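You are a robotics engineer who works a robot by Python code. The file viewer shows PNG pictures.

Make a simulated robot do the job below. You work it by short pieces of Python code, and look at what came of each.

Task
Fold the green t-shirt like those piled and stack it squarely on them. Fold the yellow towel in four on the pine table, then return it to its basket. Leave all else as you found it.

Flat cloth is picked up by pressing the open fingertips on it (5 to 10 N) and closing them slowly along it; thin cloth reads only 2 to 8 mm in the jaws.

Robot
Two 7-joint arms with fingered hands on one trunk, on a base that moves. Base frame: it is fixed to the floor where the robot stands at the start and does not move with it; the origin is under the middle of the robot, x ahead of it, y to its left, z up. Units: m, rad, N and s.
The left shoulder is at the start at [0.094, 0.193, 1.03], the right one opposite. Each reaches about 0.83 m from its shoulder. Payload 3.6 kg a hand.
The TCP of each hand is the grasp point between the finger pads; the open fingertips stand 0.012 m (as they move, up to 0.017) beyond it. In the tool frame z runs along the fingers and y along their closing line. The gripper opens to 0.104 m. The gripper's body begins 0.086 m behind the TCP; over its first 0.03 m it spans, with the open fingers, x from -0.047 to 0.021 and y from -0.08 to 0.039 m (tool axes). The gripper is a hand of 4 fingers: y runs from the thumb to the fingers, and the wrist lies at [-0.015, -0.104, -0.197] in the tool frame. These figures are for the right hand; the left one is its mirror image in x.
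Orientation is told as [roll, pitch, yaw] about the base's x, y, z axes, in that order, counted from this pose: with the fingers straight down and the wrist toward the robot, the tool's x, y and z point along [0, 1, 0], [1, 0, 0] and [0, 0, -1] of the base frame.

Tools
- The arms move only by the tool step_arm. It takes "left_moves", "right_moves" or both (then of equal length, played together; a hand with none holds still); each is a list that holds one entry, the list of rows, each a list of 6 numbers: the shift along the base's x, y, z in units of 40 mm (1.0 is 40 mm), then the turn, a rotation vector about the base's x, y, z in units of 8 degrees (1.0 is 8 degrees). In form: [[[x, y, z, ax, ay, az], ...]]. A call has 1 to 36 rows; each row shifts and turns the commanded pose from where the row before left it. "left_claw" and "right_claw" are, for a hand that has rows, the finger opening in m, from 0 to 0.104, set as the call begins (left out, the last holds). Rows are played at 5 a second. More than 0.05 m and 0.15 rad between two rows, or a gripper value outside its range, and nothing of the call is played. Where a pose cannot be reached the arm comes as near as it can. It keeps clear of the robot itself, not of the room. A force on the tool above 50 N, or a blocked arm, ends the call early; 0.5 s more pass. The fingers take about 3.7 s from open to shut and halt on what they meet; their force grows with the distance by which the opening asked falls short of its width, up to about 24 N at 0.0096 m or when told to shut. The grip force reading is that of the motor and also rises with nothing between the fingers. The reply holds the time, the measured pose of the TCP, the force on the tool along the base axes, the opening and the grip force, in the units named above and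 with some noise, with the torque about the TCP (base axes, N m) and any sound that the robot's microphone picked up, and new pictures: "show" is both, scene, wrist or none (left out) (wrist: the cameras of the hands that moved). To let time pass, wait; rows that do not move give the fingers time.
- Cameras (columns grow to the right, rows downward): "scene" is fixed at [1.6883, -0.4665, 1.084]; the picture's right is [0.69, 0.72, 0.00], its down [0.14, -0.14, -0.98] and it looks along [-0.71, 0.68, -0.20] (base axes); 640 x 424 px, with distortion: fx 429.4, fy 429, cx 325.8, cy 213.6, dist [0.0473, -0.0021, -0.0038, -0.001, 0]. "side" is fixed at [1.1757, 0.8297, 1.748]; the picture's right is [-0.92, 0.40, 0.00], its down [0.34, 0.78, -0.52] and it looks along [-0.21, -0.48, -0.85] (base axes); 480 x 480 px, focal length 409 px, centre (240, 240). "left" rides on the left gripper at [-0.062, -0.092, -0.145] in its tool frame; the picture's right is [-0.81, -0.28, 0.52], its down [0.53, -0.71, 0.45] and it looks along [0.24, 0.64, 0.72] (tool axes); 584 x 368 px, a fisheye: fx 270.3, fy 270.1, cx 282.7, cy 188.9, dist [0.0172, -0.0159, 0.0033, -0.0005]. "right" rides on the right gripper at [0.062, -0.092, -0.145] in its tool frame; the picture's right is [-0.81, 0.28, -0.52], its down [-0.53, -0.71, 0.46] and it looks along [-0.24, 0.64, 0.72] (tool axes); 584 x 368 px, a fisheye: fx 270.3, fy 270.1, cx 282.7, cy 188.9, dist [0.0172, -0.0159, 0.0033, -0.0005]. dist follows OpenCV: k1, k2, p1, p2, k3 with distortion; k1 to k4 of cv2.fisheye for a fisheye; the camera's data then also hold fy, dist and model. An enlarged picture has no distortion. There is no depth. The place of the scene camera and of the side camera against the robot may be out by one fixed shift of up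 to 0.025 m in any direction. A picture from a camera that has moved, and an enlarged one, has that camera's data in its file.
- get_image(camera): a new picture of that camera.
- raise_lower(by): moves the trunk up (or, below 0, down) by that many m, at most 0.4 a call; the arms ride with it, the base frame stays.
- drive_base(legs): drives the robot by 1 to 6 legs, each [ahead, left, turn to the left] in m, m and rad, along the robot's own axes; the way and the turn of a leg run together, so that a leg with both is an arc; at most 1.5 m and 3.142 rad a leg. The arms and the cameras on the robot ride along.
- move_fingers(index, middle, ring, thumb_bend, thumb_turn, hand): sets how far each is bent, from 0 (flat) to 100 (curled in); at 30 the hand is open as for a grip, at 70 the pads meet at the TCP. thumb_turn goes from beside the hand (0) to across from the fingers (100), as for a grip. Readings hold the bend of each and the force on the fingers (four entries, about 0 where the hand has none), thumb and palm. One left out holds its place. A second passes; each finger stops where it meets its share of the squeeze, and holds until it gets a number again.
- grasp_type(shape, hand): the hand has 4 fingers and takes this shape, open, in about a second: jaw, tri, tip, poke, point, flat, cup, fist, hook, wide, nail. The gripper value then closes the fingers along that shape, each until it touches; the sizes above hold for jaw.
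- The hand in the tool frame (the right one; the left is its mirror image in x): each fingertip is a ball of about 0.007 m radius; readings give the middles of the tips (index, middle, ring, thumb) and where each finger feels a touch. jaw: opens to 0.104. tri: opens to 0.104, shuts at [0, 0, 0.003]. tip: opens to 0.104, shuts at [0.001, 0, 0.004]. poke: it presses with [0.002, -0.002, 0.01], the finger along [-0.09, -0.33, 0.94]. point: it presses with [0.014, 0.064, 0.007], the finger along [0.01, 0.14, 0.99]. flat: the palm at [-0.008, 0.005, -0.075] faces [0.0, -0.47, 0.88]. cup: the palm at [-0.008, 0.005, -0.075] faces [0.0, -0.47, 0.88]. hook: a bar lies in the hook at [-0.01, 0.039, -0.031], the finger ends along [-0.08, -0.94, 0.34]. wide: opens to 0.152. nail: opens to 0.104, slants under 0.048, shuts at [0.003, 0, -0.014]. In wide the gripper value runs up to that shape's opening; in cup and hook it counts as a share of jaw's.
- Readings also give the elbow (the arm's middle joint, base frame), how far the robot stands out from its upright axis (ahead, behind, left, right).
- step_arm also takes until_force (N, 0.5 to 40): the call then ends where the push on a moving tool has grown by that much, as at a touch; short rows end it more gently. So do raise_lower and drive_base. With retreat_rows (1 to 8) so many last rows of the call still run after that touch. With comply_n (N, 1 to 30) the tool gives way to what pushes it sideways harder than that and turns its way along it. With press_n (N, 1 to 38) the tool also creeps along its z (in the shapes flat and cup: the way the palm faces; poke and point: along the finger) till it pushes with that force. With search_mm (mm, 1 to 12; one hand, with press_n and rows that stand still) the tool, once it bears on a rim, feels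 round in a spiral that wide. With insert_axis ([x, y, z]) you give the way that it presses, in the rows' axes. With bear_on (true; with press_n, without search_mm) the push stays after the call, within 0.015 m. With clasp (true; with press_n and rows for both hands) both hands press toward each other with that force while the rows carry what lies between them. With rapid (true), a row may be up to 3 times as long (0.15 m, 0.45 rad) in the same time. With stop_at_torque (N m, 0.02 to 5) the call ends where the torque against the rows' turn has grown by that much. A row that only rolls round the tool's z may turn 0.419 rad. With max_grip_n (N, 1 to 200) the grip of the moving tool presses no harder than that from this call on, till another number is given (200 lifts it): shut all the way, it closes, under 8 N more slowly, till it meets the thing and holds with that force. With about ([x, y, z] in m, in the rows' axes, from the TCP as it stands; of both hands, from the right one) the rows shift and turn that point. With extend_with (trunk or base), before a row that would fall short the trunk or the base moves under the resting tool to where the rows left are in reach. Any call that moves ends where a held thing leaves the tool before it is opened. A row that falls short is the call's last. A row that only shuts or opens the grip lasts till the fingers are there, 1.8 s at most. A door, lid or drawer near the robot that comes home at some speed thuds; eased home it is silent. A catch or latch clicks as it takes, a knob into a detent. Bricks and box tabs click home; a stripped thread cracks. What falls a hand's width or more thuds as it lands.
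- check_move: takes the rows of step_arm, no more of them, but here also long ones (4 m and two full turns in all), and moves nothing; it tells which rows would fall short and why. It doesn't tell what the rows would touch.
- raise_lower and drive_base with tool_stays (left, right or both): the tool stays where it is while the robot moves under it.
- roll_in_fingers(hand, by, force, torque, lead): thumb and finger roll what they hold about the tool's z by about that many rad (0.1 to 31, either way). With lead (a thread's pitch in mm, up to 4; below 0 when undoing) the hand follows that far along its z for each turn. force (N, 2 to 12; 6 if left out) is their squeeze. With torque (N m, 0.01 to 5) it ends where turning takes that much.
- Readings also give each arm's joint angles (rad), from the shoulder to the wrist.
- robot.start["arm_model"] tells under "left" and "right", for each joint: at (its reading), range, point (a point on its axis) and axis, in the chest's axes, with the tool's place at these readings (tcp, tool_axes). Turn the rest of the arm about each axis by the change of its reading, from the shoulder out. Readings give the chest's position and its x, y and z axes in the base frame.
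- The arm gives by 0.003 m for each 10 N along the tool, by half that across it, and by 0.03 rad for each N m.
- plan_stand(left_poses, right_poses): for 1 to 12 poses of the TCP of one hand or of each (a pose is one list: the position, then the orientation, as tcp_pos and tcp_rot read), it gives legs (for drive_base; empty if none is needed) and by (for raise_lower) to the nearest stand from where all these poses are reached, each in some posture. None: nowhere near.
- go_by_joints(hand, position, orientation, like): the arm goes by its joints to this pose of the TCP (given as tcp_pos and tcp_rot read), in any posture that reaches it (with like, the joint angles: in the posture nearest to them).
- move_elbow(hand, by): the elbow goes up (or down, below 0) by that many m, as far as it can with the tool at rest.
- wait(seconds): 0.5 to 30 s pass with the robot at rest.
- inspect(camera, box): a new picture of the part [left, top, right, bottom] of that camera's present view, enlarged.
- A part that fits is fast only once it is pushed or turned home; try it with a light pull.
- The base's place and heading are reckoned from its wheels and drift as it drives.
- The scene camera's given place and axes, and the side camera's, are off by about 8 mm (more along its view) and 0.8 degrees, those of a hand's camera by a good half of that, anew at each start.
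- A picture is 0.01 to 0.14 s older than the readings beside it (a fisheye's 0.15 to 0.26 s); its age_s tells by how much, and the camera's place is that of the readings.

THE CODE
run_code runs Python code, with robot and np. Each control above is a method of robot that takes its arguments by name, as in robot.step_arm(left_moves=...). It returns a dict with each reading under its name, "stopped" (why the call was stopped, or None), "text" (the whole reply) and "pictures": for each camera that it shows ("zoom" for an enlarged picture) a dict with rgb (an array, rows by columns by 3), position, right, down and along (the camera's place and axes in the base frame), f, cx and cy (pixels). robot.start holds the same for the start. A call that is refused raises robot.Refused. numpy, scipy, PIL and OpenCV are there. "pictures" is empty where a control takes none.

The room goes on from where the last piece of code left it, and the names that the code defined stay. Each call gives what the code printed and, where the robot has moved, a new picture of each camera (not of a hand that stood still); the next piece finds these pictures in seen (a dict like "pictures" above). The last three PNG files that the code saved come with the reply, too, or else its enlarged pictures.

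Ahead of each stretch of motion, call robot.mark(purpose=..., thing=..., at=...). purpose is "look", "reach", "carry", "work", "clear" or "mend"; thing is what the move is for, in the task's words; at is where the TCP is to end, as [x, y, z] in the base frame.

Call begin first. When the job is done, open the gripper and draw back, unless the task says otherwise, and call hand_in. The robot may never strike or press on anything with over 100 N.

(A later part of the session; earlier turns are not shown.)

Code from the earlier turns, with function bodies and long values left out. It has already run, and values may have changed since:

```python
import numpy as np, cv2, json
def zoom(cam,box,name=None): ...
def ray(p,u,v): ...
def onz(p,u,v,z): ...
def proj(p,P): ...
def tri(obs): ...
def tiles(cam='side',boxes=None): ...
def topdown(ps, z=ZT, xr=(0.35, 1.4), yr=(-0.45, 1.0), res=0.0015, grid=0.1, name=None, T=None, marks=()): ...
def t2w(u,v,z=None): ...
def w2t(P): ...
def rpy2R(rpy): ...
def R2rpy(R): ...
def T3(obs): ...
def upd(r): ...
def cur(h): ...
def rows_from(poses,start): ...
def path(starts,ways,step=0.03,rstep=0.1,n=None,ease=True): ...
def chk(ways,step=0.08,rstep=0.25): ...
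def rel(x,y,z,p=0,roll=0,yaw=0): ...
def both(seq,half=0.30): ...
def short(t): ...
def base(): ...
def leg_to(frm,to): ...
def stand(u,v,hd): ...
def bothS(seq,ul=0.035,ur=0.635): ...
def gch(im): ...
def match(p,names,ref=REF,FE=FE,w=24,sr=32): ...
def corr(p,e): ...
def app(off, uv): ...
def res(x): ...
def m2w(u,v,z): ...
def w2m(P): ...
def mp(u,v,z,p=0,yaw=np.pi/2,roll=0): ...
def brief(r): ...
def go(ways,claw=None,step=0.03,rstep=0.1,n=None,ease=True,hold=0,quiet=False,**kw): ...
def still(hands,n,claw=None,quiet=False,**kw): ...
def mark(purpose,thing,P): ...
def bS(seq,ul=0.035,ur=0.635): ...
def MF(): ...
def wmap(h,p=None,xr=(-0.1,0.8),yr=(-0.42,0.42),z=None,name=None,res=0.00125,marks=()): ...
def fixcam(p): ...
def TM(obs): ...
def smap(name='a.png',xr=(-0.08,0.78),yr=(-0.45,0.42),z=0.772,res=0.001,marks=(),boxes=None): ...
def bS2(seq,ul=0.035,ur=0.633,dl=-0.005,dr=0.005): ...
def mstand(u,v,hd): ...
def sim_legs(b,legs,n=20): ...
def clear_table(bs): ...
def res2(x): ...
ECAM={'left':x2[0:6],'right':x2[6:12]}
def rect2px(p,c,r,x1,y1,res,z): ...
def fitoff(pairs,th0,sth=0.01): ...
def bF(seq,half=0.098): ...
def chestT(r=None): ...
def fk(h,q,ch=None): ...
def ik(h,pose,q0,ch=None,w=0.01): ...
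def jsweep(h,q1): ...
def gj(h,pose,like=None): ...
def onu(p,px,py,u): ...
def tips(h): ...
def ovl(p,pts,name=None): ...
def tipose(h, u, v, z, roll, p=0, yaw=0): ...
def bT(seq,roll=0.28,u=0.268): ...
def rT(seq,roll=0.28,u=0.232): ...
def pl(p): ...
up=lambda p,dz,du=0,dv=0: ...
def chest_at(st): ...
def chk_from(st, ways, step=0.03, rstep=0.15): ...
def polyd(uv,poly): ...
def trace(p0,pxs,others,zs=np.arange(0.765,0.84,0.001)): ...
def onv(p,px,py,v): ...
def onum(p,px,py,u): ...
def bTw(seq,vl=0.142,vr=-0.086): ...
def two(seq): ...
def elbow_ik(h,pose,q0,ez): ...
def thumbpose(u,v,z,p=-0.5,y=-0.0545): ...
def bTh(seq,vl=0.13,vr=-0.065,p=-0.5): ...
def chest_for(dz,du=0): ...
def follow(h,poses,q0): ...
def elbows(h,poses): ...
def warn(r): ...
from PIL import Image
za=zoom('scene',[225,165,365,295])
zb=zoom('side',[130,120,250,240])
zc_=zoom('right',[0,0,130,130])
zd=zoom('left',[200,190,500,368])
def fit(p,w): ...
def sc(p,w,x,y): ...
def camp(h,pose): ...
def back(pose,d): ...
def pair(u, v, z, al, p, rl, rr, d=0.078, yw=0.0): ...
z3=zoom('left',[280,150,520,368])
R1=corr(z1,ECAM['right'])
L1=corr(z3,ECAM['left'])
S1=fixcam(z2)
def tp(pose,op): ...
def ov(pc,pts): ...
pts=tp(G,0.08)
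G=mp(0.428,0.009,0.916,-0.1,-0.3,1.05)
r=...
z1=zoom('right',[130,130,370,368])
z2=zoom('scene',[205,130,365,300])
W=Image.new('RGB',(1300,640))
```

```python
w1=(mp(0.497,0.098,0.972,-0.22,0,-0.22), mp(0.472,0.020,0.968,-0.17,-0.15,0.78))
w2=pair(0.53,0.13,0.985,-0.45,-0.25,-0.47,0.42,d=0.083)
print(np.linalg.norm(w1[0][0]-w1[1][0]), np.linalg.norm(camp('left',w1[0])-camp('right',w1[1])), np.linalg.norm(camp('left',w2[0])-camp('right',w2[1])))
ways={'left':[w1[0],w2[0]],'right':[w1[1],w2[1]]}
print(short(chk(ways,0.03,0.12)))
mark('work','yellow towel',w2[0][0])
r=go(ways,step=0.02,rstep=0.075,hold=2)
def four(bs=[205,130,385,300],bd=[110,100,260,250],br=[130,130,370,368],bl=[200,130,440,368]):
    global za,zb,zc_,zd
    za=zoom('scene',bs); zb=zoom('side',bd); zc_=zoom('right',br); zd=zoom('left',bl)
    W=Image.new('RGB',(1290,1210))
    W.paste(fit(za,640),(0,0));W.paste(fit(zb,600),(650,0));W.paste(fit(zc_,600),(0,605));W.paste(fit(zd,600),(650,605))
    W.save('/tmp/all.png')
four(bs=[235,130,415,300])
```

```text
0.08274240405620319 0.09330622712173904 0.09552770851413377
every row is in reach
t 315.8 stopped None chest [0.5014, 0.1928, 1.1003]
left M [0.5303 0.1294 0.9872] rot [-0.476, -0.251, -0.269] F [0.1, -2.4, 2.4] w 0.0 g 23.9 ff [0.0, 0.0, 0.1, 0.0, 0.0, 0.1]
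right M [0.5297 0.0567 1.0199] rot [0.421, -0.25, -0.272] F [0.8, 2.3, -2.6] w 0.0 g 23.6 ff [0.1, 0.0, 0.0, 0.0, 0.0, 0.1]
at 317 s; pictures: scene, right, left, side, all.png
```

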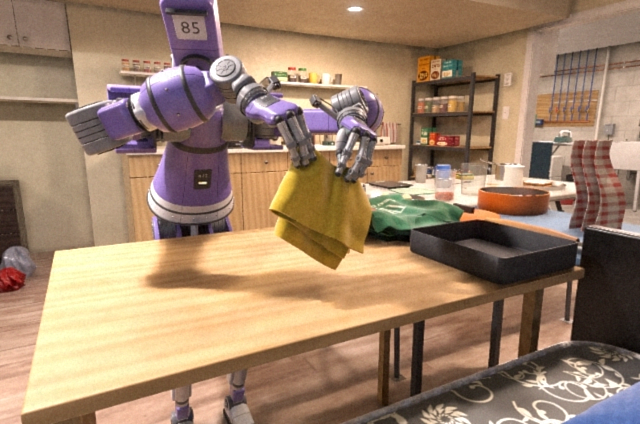

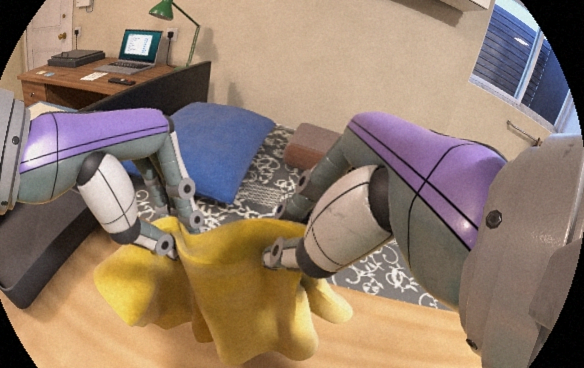

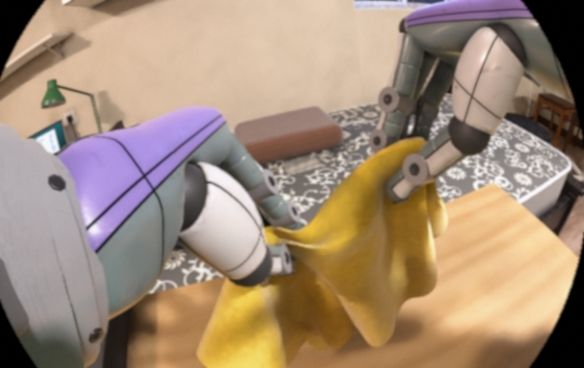

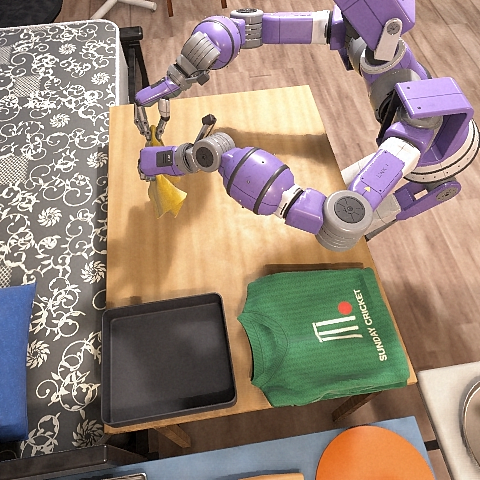

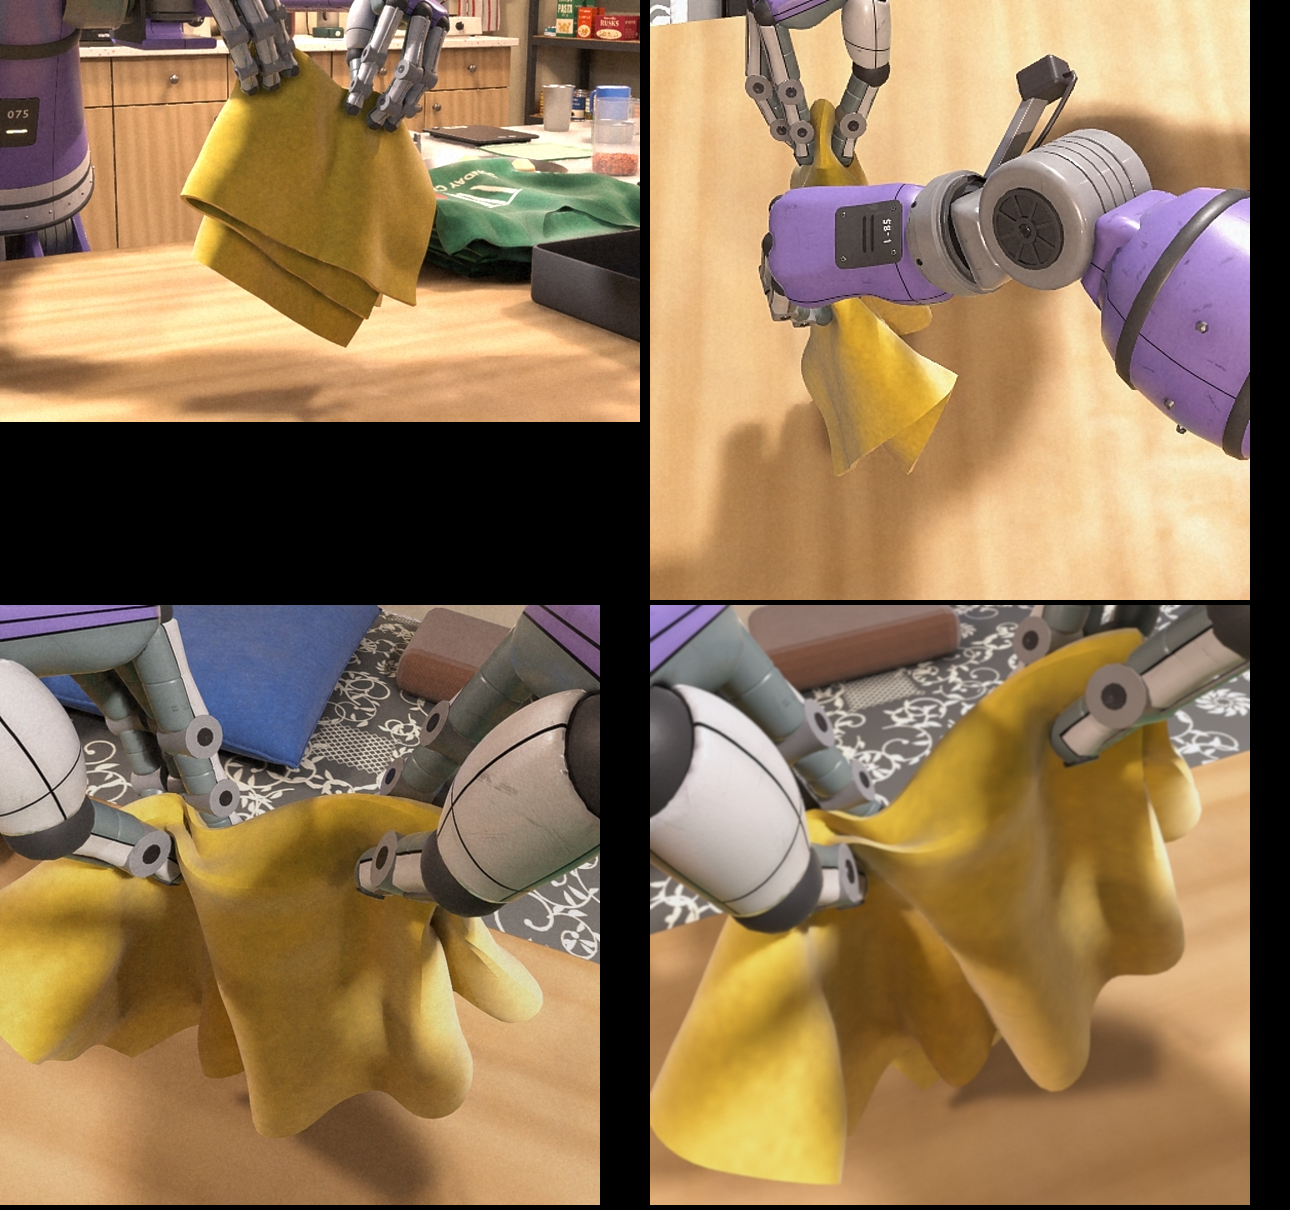

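```python
import time
A=fixcam(za); B=fixcam(zb); Cc=corr(zc_,ECAM['right']); D=corr(zd,ECAM['left'])
print('far right bottom',TM([(A,*sc(za,640,181,194)),(Cc,*sc(zc_,600,538,408)),(D,*sc(zd,600,545,222))]))
print('near right bottom',TM([(A,*sc(za,640,193,258)),(Cc,*sc(zc_,600,462,505)),(D,*sc(zd,600,525,362))]))
print('far left bottom',TM([(A,*sc(za,640,415,305)),(B,*sc(zb,600,188,474))]))
print('near left bottom?',TM([(A,*sc(za,640,345,347)),(B,*sc(zb,600,260,474))]),TM([(A,*sc(za,640,380,305)),(B,*sc(zb,600,260,474))]))
print('left ridge end',TM([(A,*sc(za,640,437,200)),(B,*sc(zb,600,307,375))]))
z5=zoom('scene',[262,160,382,280]); z6=zoom('right',[80,200,260,368])
W=Image.new('RGB',(1500,660)); W.paste(fit(z5,880),(0,0)); W.paste(fit(z6,610),(885,0)); W.save('/tmp/all.png')
```

```text
far right bottom (array([ 0.5376, -0.0277,  0.9266]), [0.0031, 0.0029, 0.0053])
near right bottom (array([ 0.511 , -0.0094,  0.8695]), [0.0027, 0.0059, 0.0075])
far left bottom (array([0.5592, 0.1631, 0.8207]), [0.0, 0.0])
near left bottom? (array([0.512 , 0.1306, 0.7722]), [0.0063, 0.0063]) (array([0.5117, 0.1604, 0.8078]), [0.0013, 0.0013])
left ridge end (array([0.4876, 0.1977, 0.9114]), [0.0338, 0.0338])
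at 320 s; pictures: all.png
```

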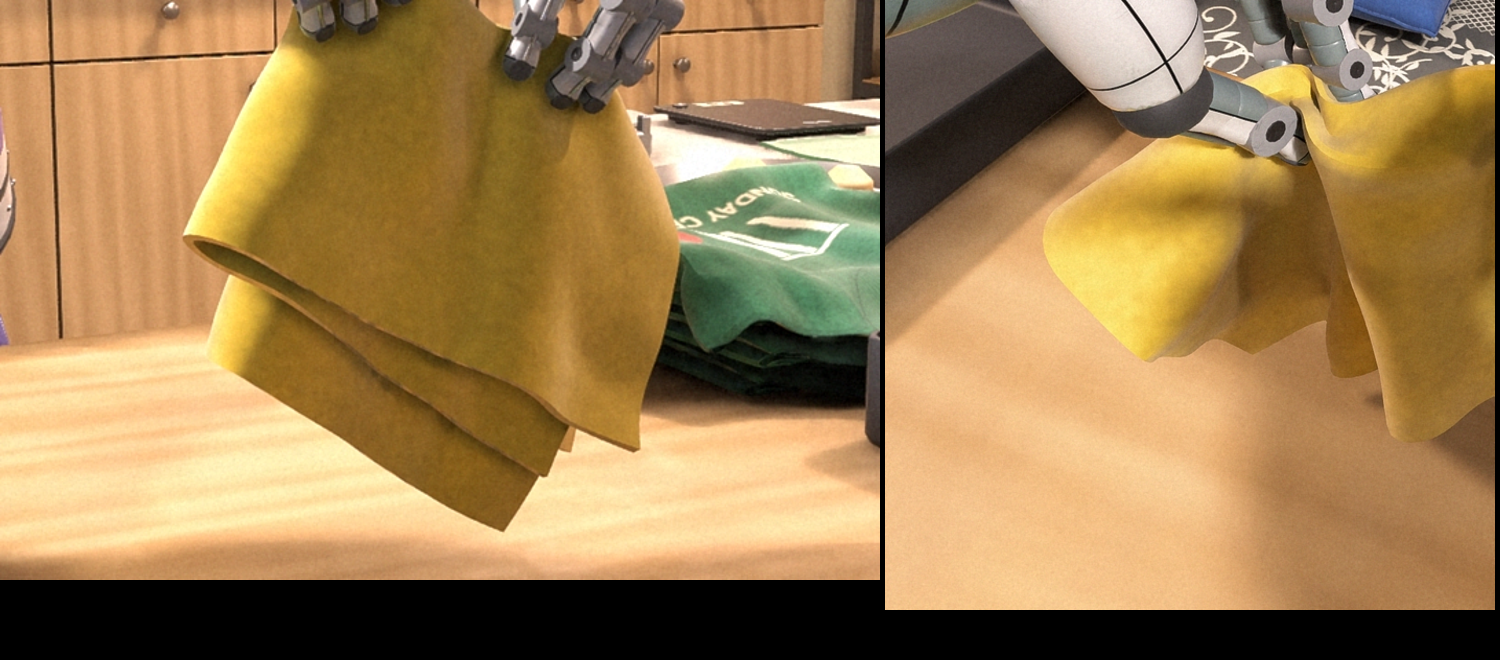

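```python
seq=[pair(0.515,0.118,0.955,-0.43,-0.25,-0.46,0.44,d=0.081),pair(0.468,0.075,0.890,-0.33,-0.3,-0.38,0.52,d=0.080),pair(0.415,0.03,0.832,-0.2,-0.35,-0.27,0.62,d=0.080),pair(0.365,-0.01,0.799,-0.11,-0.35,-0.2,0.68,d=0.080)]
for a,b in seq: print(round(np.linalg.norm(camp('left',a)-camp('right',b)),3),end=' ')
ways={'left':[s[0] for s in seq],'right':[s[1] for s in seq]}
t=short(chk(ways,0.03,0.12)); print(t)
if t.startswith('every'):
    mark('work','yellow towel',seq[-1][0][0])
    r=go(ways,step=0.018,rstep=0.075,hold=2)
    four(bs=[190,200,350,310],bd=[130,100,280,250],br=[100,100,370,368],bl=[180,100,450,368])
```

```text
0.095 0.094 0.093 0.091 every row is in reach
t 327.1 stopped None chest [0.5014, 0.193, 1.1006]
left M [ 0.3644 -0.0098  0.7971] rot [-0.202, -0.351, -0.272] F [0.5, -2.7, 1.9] w 0.0 g 24.3 ff [0.1, 0.0, 0.0, 0.1, 0.0, 0.0]
right M [ 0.3657 -0.09    0.8083] rot [0.679, -0.352, -0.276] F [1.7, 2.9, -1.2] w 0.0 g 24.0 ff [0.0, 0.1, 0.1, 0.1, 0.0, 0.0]
at 327 s; pictures: scene, right, left, side, all.png
```

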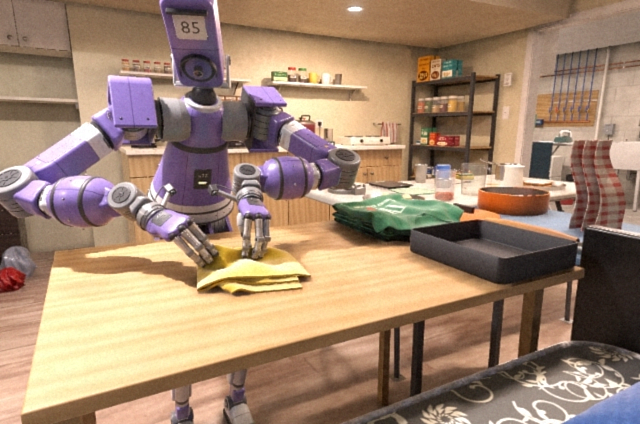

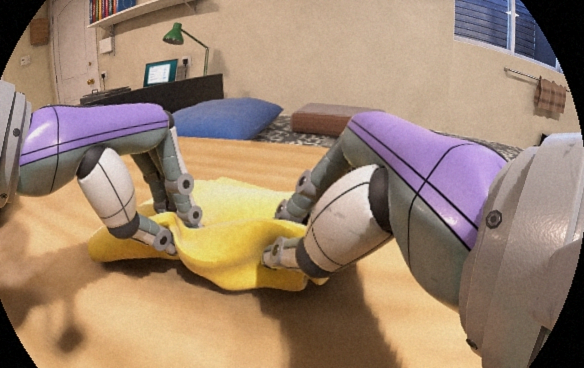

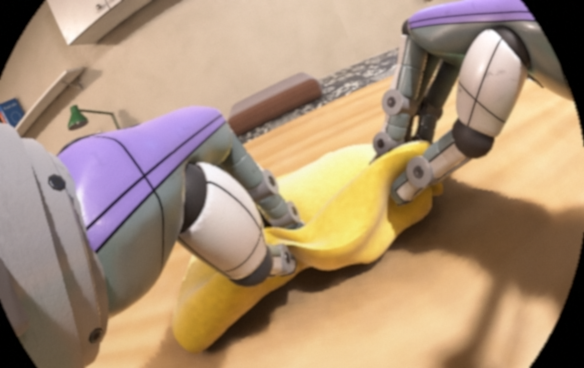

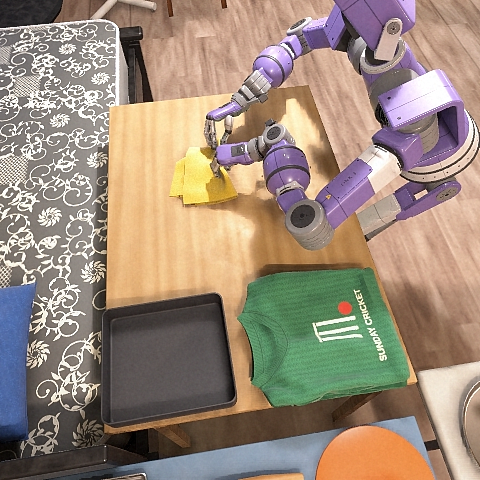

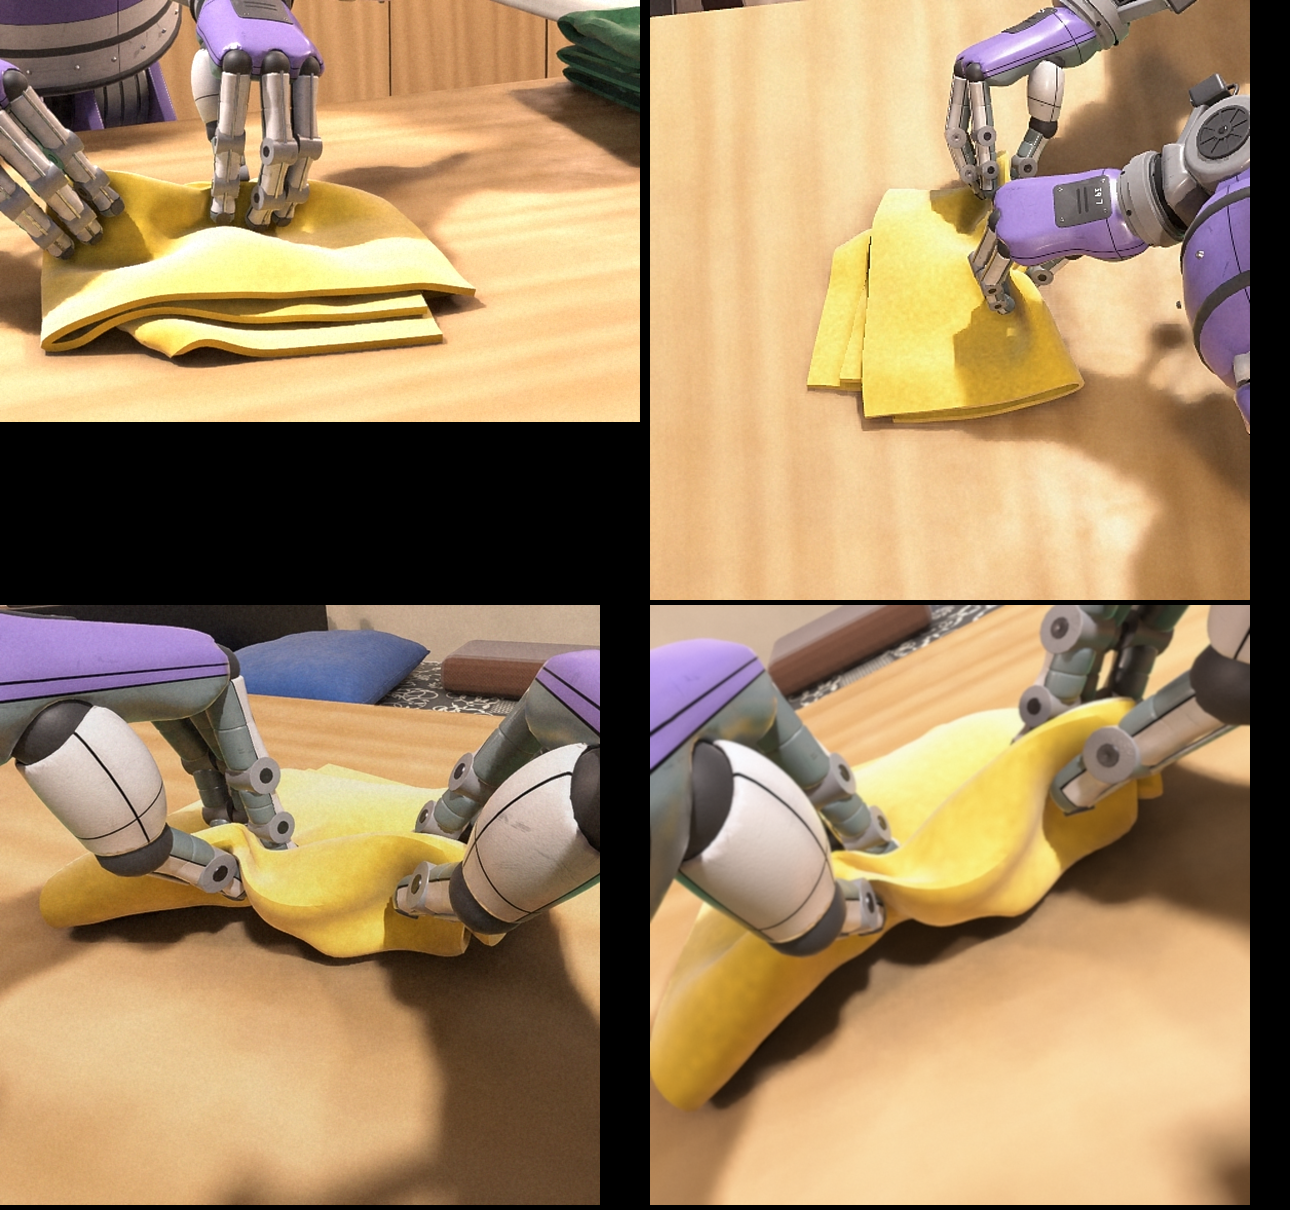

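```python
zz=zoom('side',[155,130,255,230])
topdown([fixcam(zz)],z=0.772,T=MF(),xr=(0.25,0.6),yr=(-0.2,0.16),res=0.0005,grid=0.05,name='/tmp/a.png')
z5=zoom('scene',[188,240,318,305],'/tmp/b.png')
```

```text
at 327 s; pictures: a.png, b.png
```

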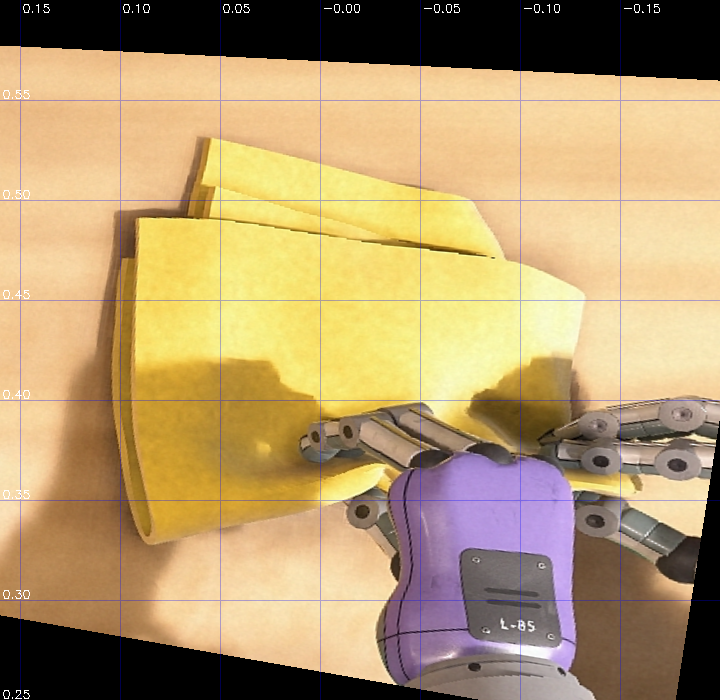

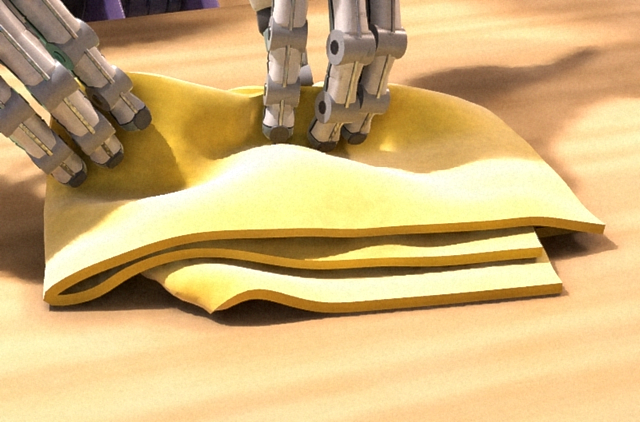

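```python
Lp=mp(0.363,0.035,0.788,-0.5,0,-0.1)
t=short(chk({'left':[Lp]},0.02,0.1)); print(t)
mark('mend','yellow towel',Lp[0])
r=still(['left'],4,claw=0.028); print(r['left_fingertips'])
r=go({'left':[Lp]},step=0.008,rstep=0.04)
four(bs=[190,220,330,310],bd=[150,125,260,235],br=[60,140,330,368],bl=[180,130,430,368])
```

```text
every row is in reach
t 328.7 stopped None chest [0.5014, 0.193, 1.1006]
left M [ 0.3646 -0.0093  0.797 ] rot [-0.202, -0.351, -0.274] F [0.0, 0.6, 0.1] w 0.0296 g 0.1 ff [0.1, 0.0, 0.0, 0.1, 0.1, 0.1]
right M [ 0.3654 -0.091   0.8089] rot [0.681, -0.353, -0.276] F [1.4, -0.7, 0.1] w 0.0 g 23.6 ff [0.0, 0.1, 0.0, 0.1, 0.0, 0.1]
[[-0.006, 0.0211, 0.0031], [0.0108, 0.0209, 0.004], [0.0275, 0.0225, 0.0015], [0.0002, -0.0225, 0.0025]]
t 330.7 stopped None chest [0.5014, 0.193, 1.1004]
left M [0.3626 0.0349 0.7872] rot [-0.099, -0.497, -0.269] F [-0.5, 0.7, 0.4] w 0.0296 g 0.0 ff [0.0, 0.0, 0.0, 0.0, 0.0, 0.1]
right M [ 0.3654 -0.091   0.809 ] rot [0.681, -0.353, -0.276] F [1.4, -0.6, 0.1] w 0.0 g 23.6 ff [0.1, 0.0, 0.1, 0.1, 0.1, 0.1]
at 331 s; pictures: scene, left, side, all.png
```

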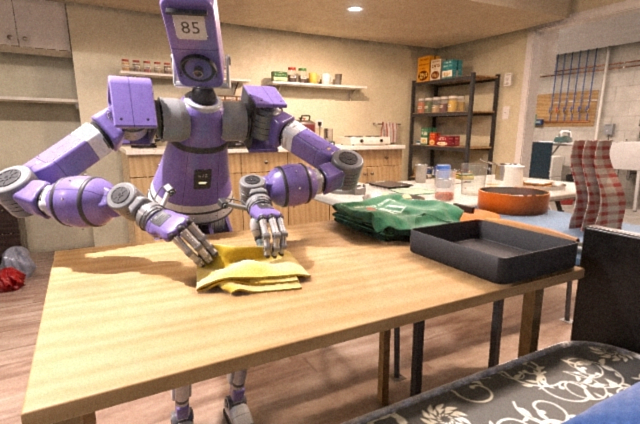

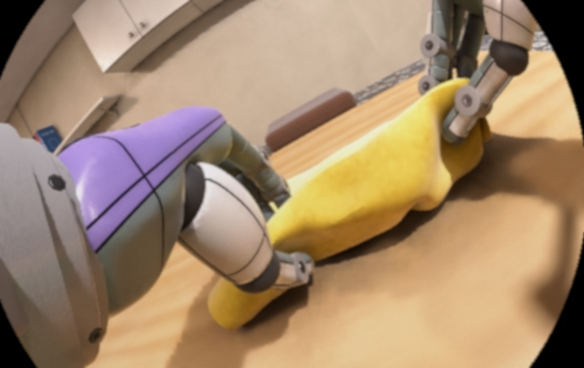

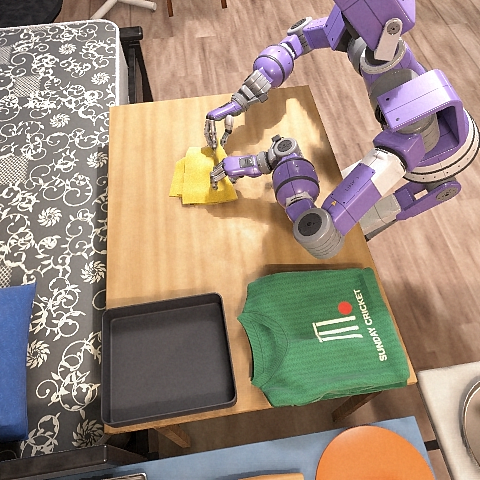

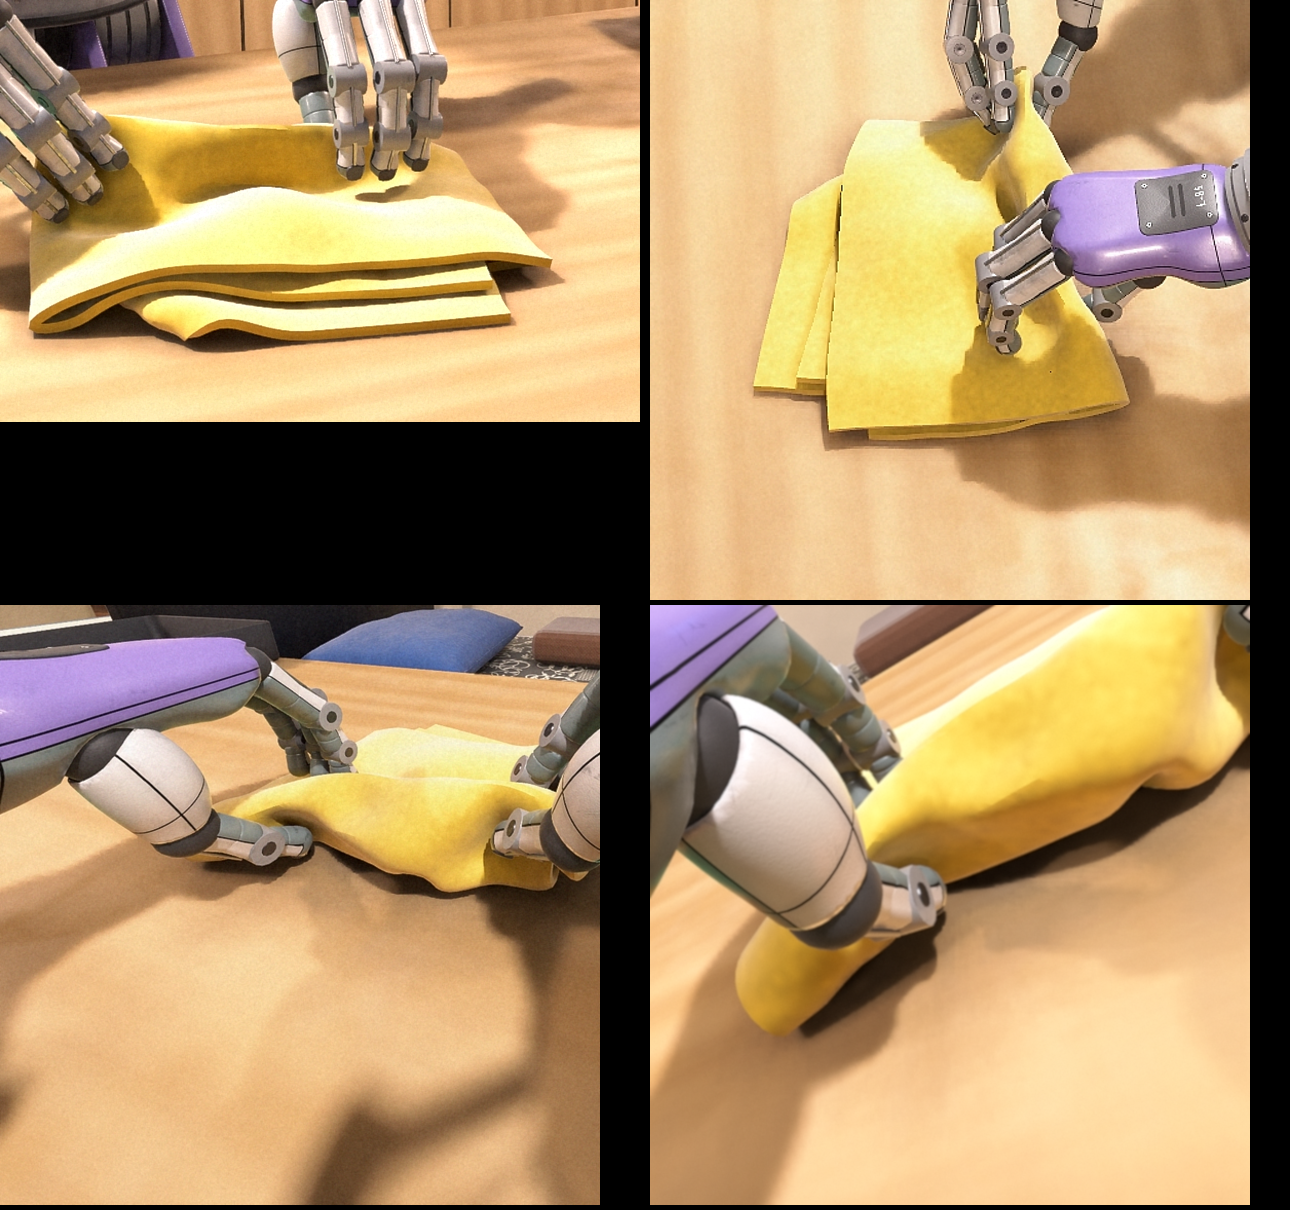

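```python
Lp=mp(0.390,0.032,0.7875,-0.65,0,-0.05)
t=short(chk({'left':[Lp]},0.02,0.1)); print(t)
mark('mend','yellow towel',Lp[0])
r=go({'left':[Lp]},claw=0.036,step=0.007,rstep=0.04)
four(bs=[190,220,330,310],bd=[150,125,260,235],br=[60,140,330,368],bl=[180,130,430,368])
```

```text
every row is in reach
t 332.3 stopped None chest [0.5015, 0.1929, 1.0998]
left M [0.3898 0.032  0.7872] rot [-0.045, -0.651, -0.276] F [-0.7, 0.8, 0.4] w 0.0368 g 0.0 ff [0.0, 0.1, 0.1, 0.1, 0.0, 0.1]
right M [ 0.3655 -0.0911  0.8089] rot [0.681, -0.353, -0.277] F [1.4, -0.5, 0.1] w 0.0 g 23.6 ff [0.0, 0.0, 0.1, 0.1, 0.0, 0.0]
at 332 s; pictures: scene, left, side, all.png
```

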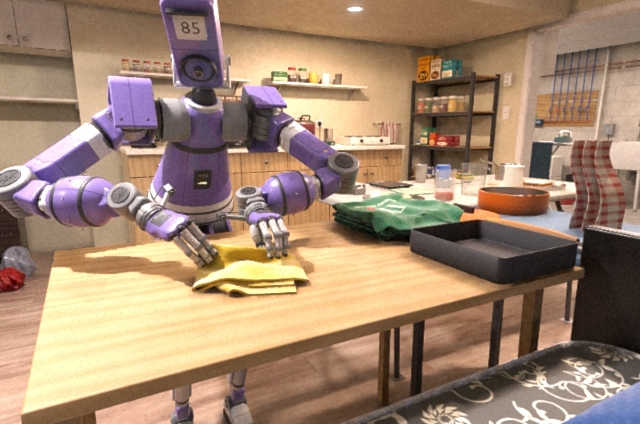

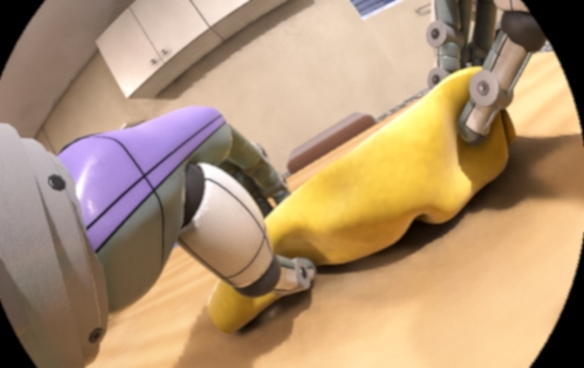

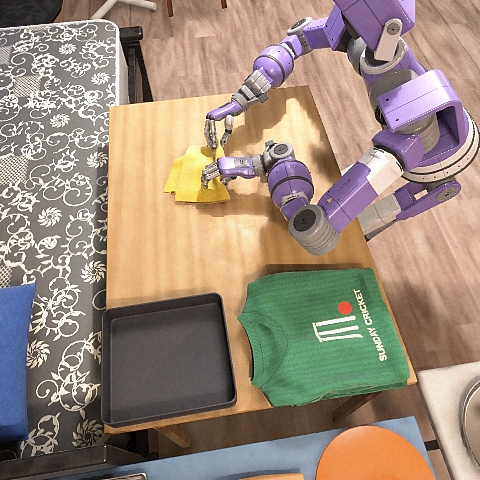

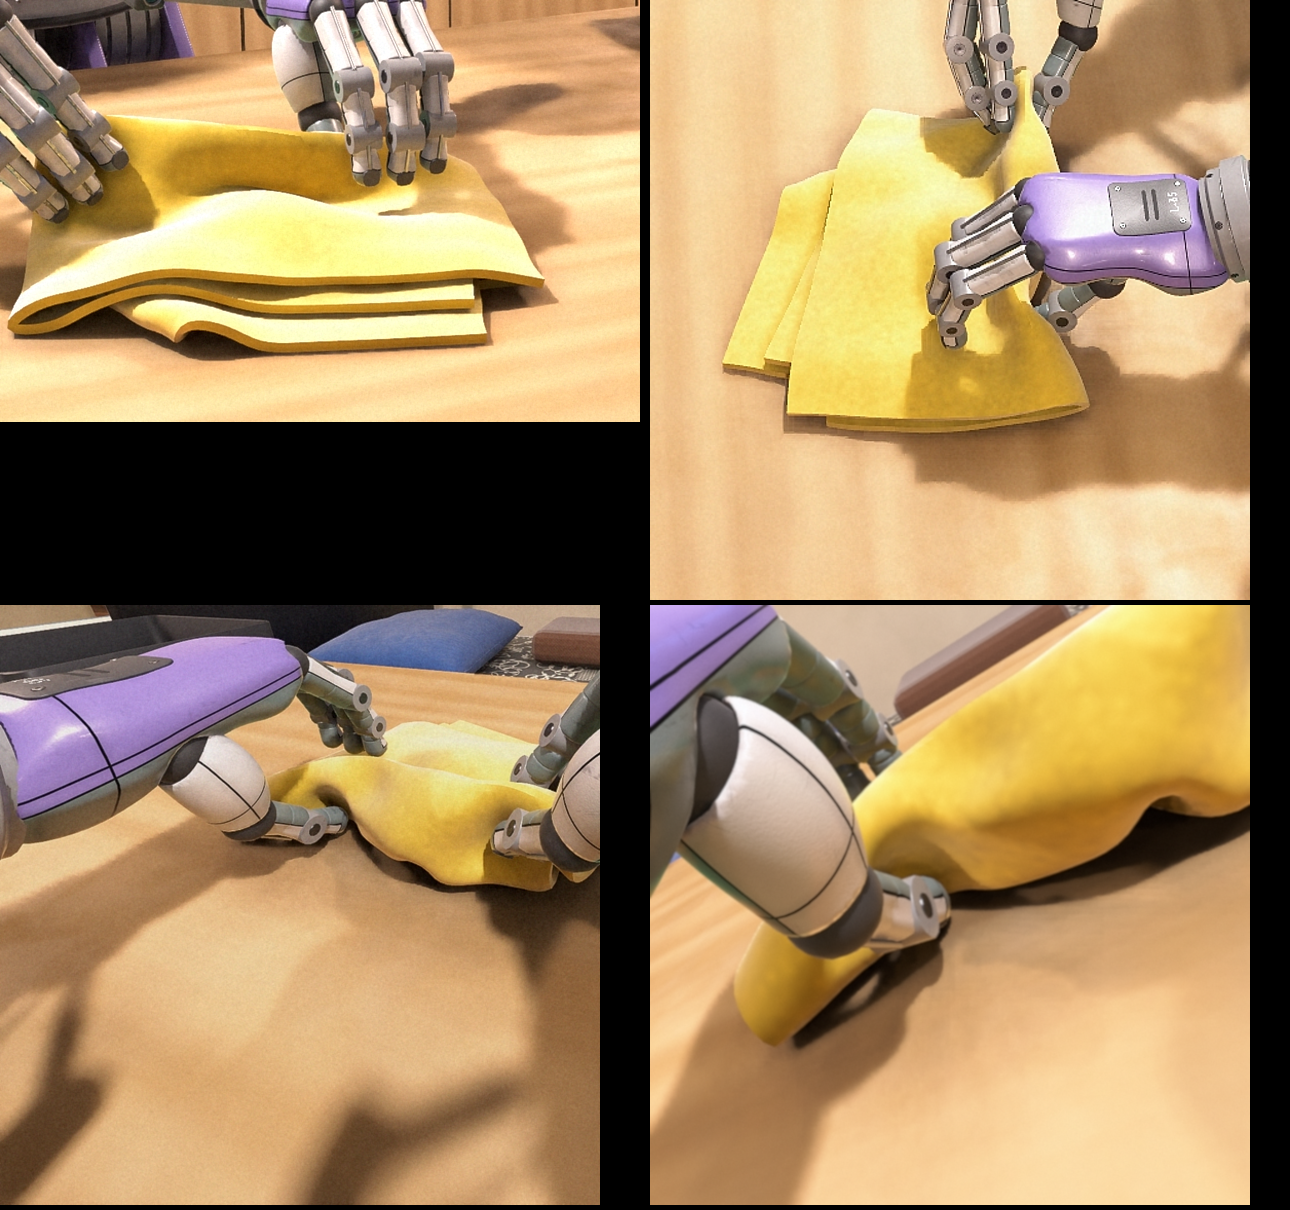

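```python
r=still(['left'],6,claw=0.0); print(r['left_fingertips'])
def pair2(u,v,z,al,p,rl,rr,d=0.123,pr=None):
    return mp(u,v,z,p,0,rl), mp(u,v-d*np.cos(al),z-d*np.sin(al),p if pr is None else pr,0,rr)
seq=[pair2(0.415,0.035,0.86,-0.35,-0.45,-0.25,0.5,pr=-0.3),pair2(0.455,0.04,0.93,-0.7,-0.3,-0.6,0.15,pr=-0.25),pair2(0.48,0.04,0.965,-0.98,-0.2,-0.85,-0.1)]
for a,b in seq: print(round(np.linalg.norm(camp('left',a)-camp('right',b)),3),end=' ')
ways={'left':[s[0] for s in seq],'right':[s[1] for s in seq]}
t=short(chk(ways,0.03,0.12)); print(t)
if t.startswith('every'):
    mark('mend','yellow towel',seq[-1][0][0])
    r=go(ways,step=0.02,rstep=0.075,hold=3)
    four(bs=[215,110,385,290],bd=[120,100,250,230],br=[60,100,360,368],bl=[180,60,490,368])
```

```text
t 335.5 stopped None chest [0.5015, 0.193, 1.0998]
left M [0.3905 0.0318 0.788 ] rot [-0.045, -0.653, -0.276] F [-0.5, 0.9, 1.1] w 0.0 g 24.0 ff [0.1, 0.0, 0.0, 0.1, 0.0, 0.0]
right M [ 0.3654 -0.0909  0.809 ] rot [0.681, -0.353, -0.277] F [1.6, -0.5, 0.0] w 0.0 g 24.2 ff [0.1, 0.1, 0.0, 0.0, 0.1, 0.1]
[[-0.0071, 0.0046, 0.0046], [0.0114, 0.0036, 0.0046], [0.0265, 0.0019, 0.0012], [0.0, -0.0132, 0.004]]
0.126 0.12 0.115 every row is in reach
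t 339.6 stopped None chest [0.5013, 0.193, 1.1013]
left M [0.4798 0.0399 0.9651] rot [-0.852, -0.197, -0.271] F [-0.1, 0.7, 0.0] w 0.0 g 24.7 ff [0.0, 0.1, 0.1, 0.1, 0.0, 0.0]
right M [ 0.48   -0.0279  1.0669] rot [-0.101, -0.199, -0.269] F [0.6, -0.4, -0.2] w 0.0 g 23.7 ff [0.0, 0.0, 0.0, 0.1, 0.1, 0.0]
at 340 s; pictures: scene, right, left, side, all.png
```

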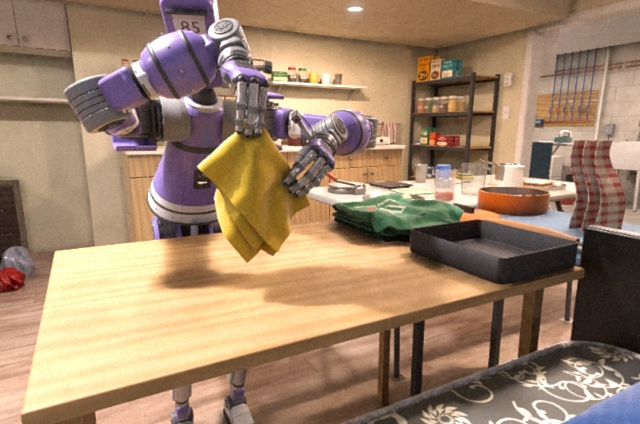

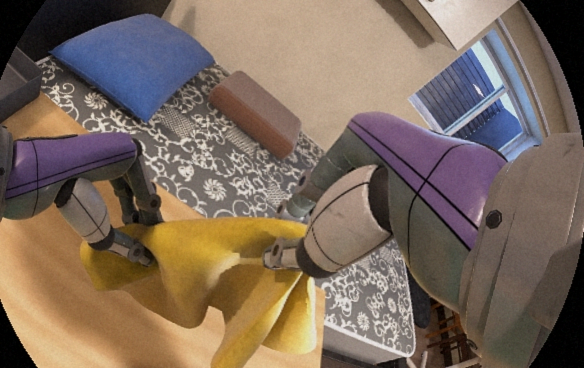

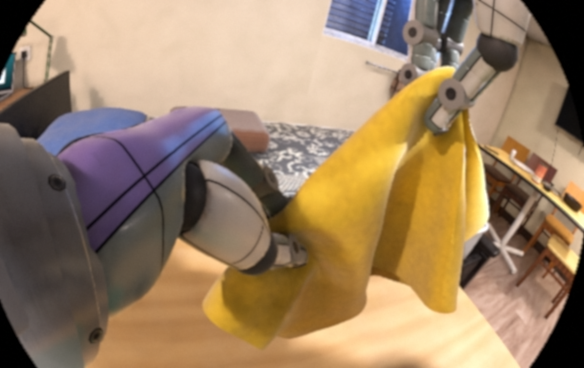

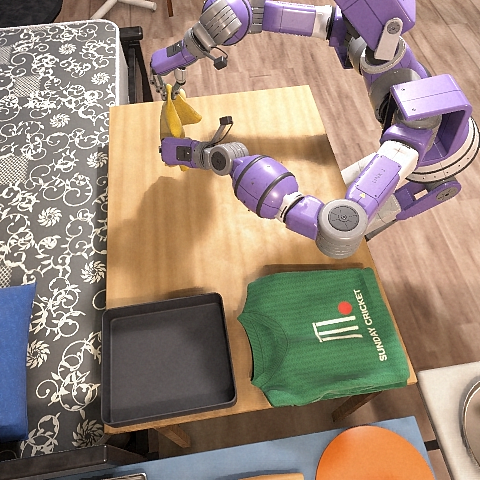

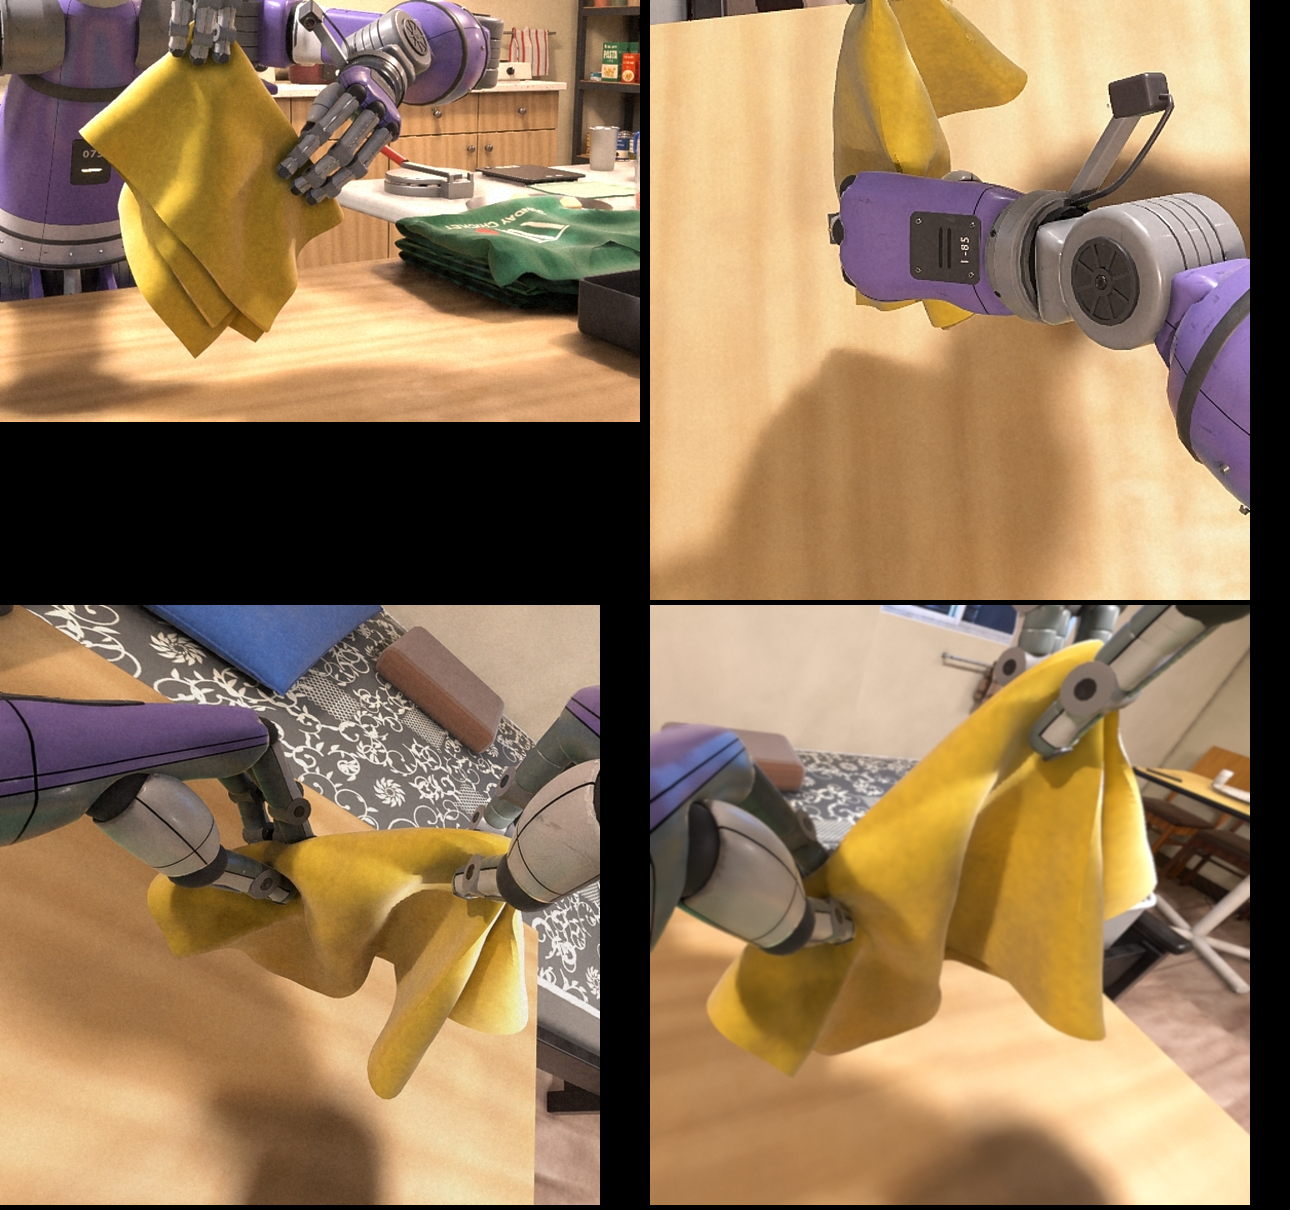

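```python
Lq=mp(0.48,0.028,0.958,-0.15,0,-1.1)
print(short(chk({'left':[Lq,mp(0.475,-0.02,0.945,-0.15,0,-1.2)]},0.02,0.1)))
mark('mend','yellow towel',Lq[0])
r=go({'left':[Lq]},claw=0.065,step=0.004,rstep=0.03,hold=4)
four(bs=[215,110,345,290],bd=[120,70,250,200],br=[60,100,360,368],bl=[200,60,510,368])
```

```text
every row is in reach
t 343.3 stopped None chest [0.5013, 0.193, 1.1013]
left M [0.4806 0.0277 0.9573] rot [-1.096, -0.15, -0.27] F [-0.1, 0.7, 0.2] w 0.0656 g 0.0 ff [0.0, 0.1, 0.1, 0.0, 0.0, 0.0]
right M [ 0.48   -0.028   1.0667] rot [-0.101, -0.201, -0.269] F [0.6, -0.4, -0.5] w 0.0 g 23.8 ff [0.0, 0.0, 0.0, 0.0, 0.0, 0.0]
at 344 s; pictures: scene, left, side, all.png
```

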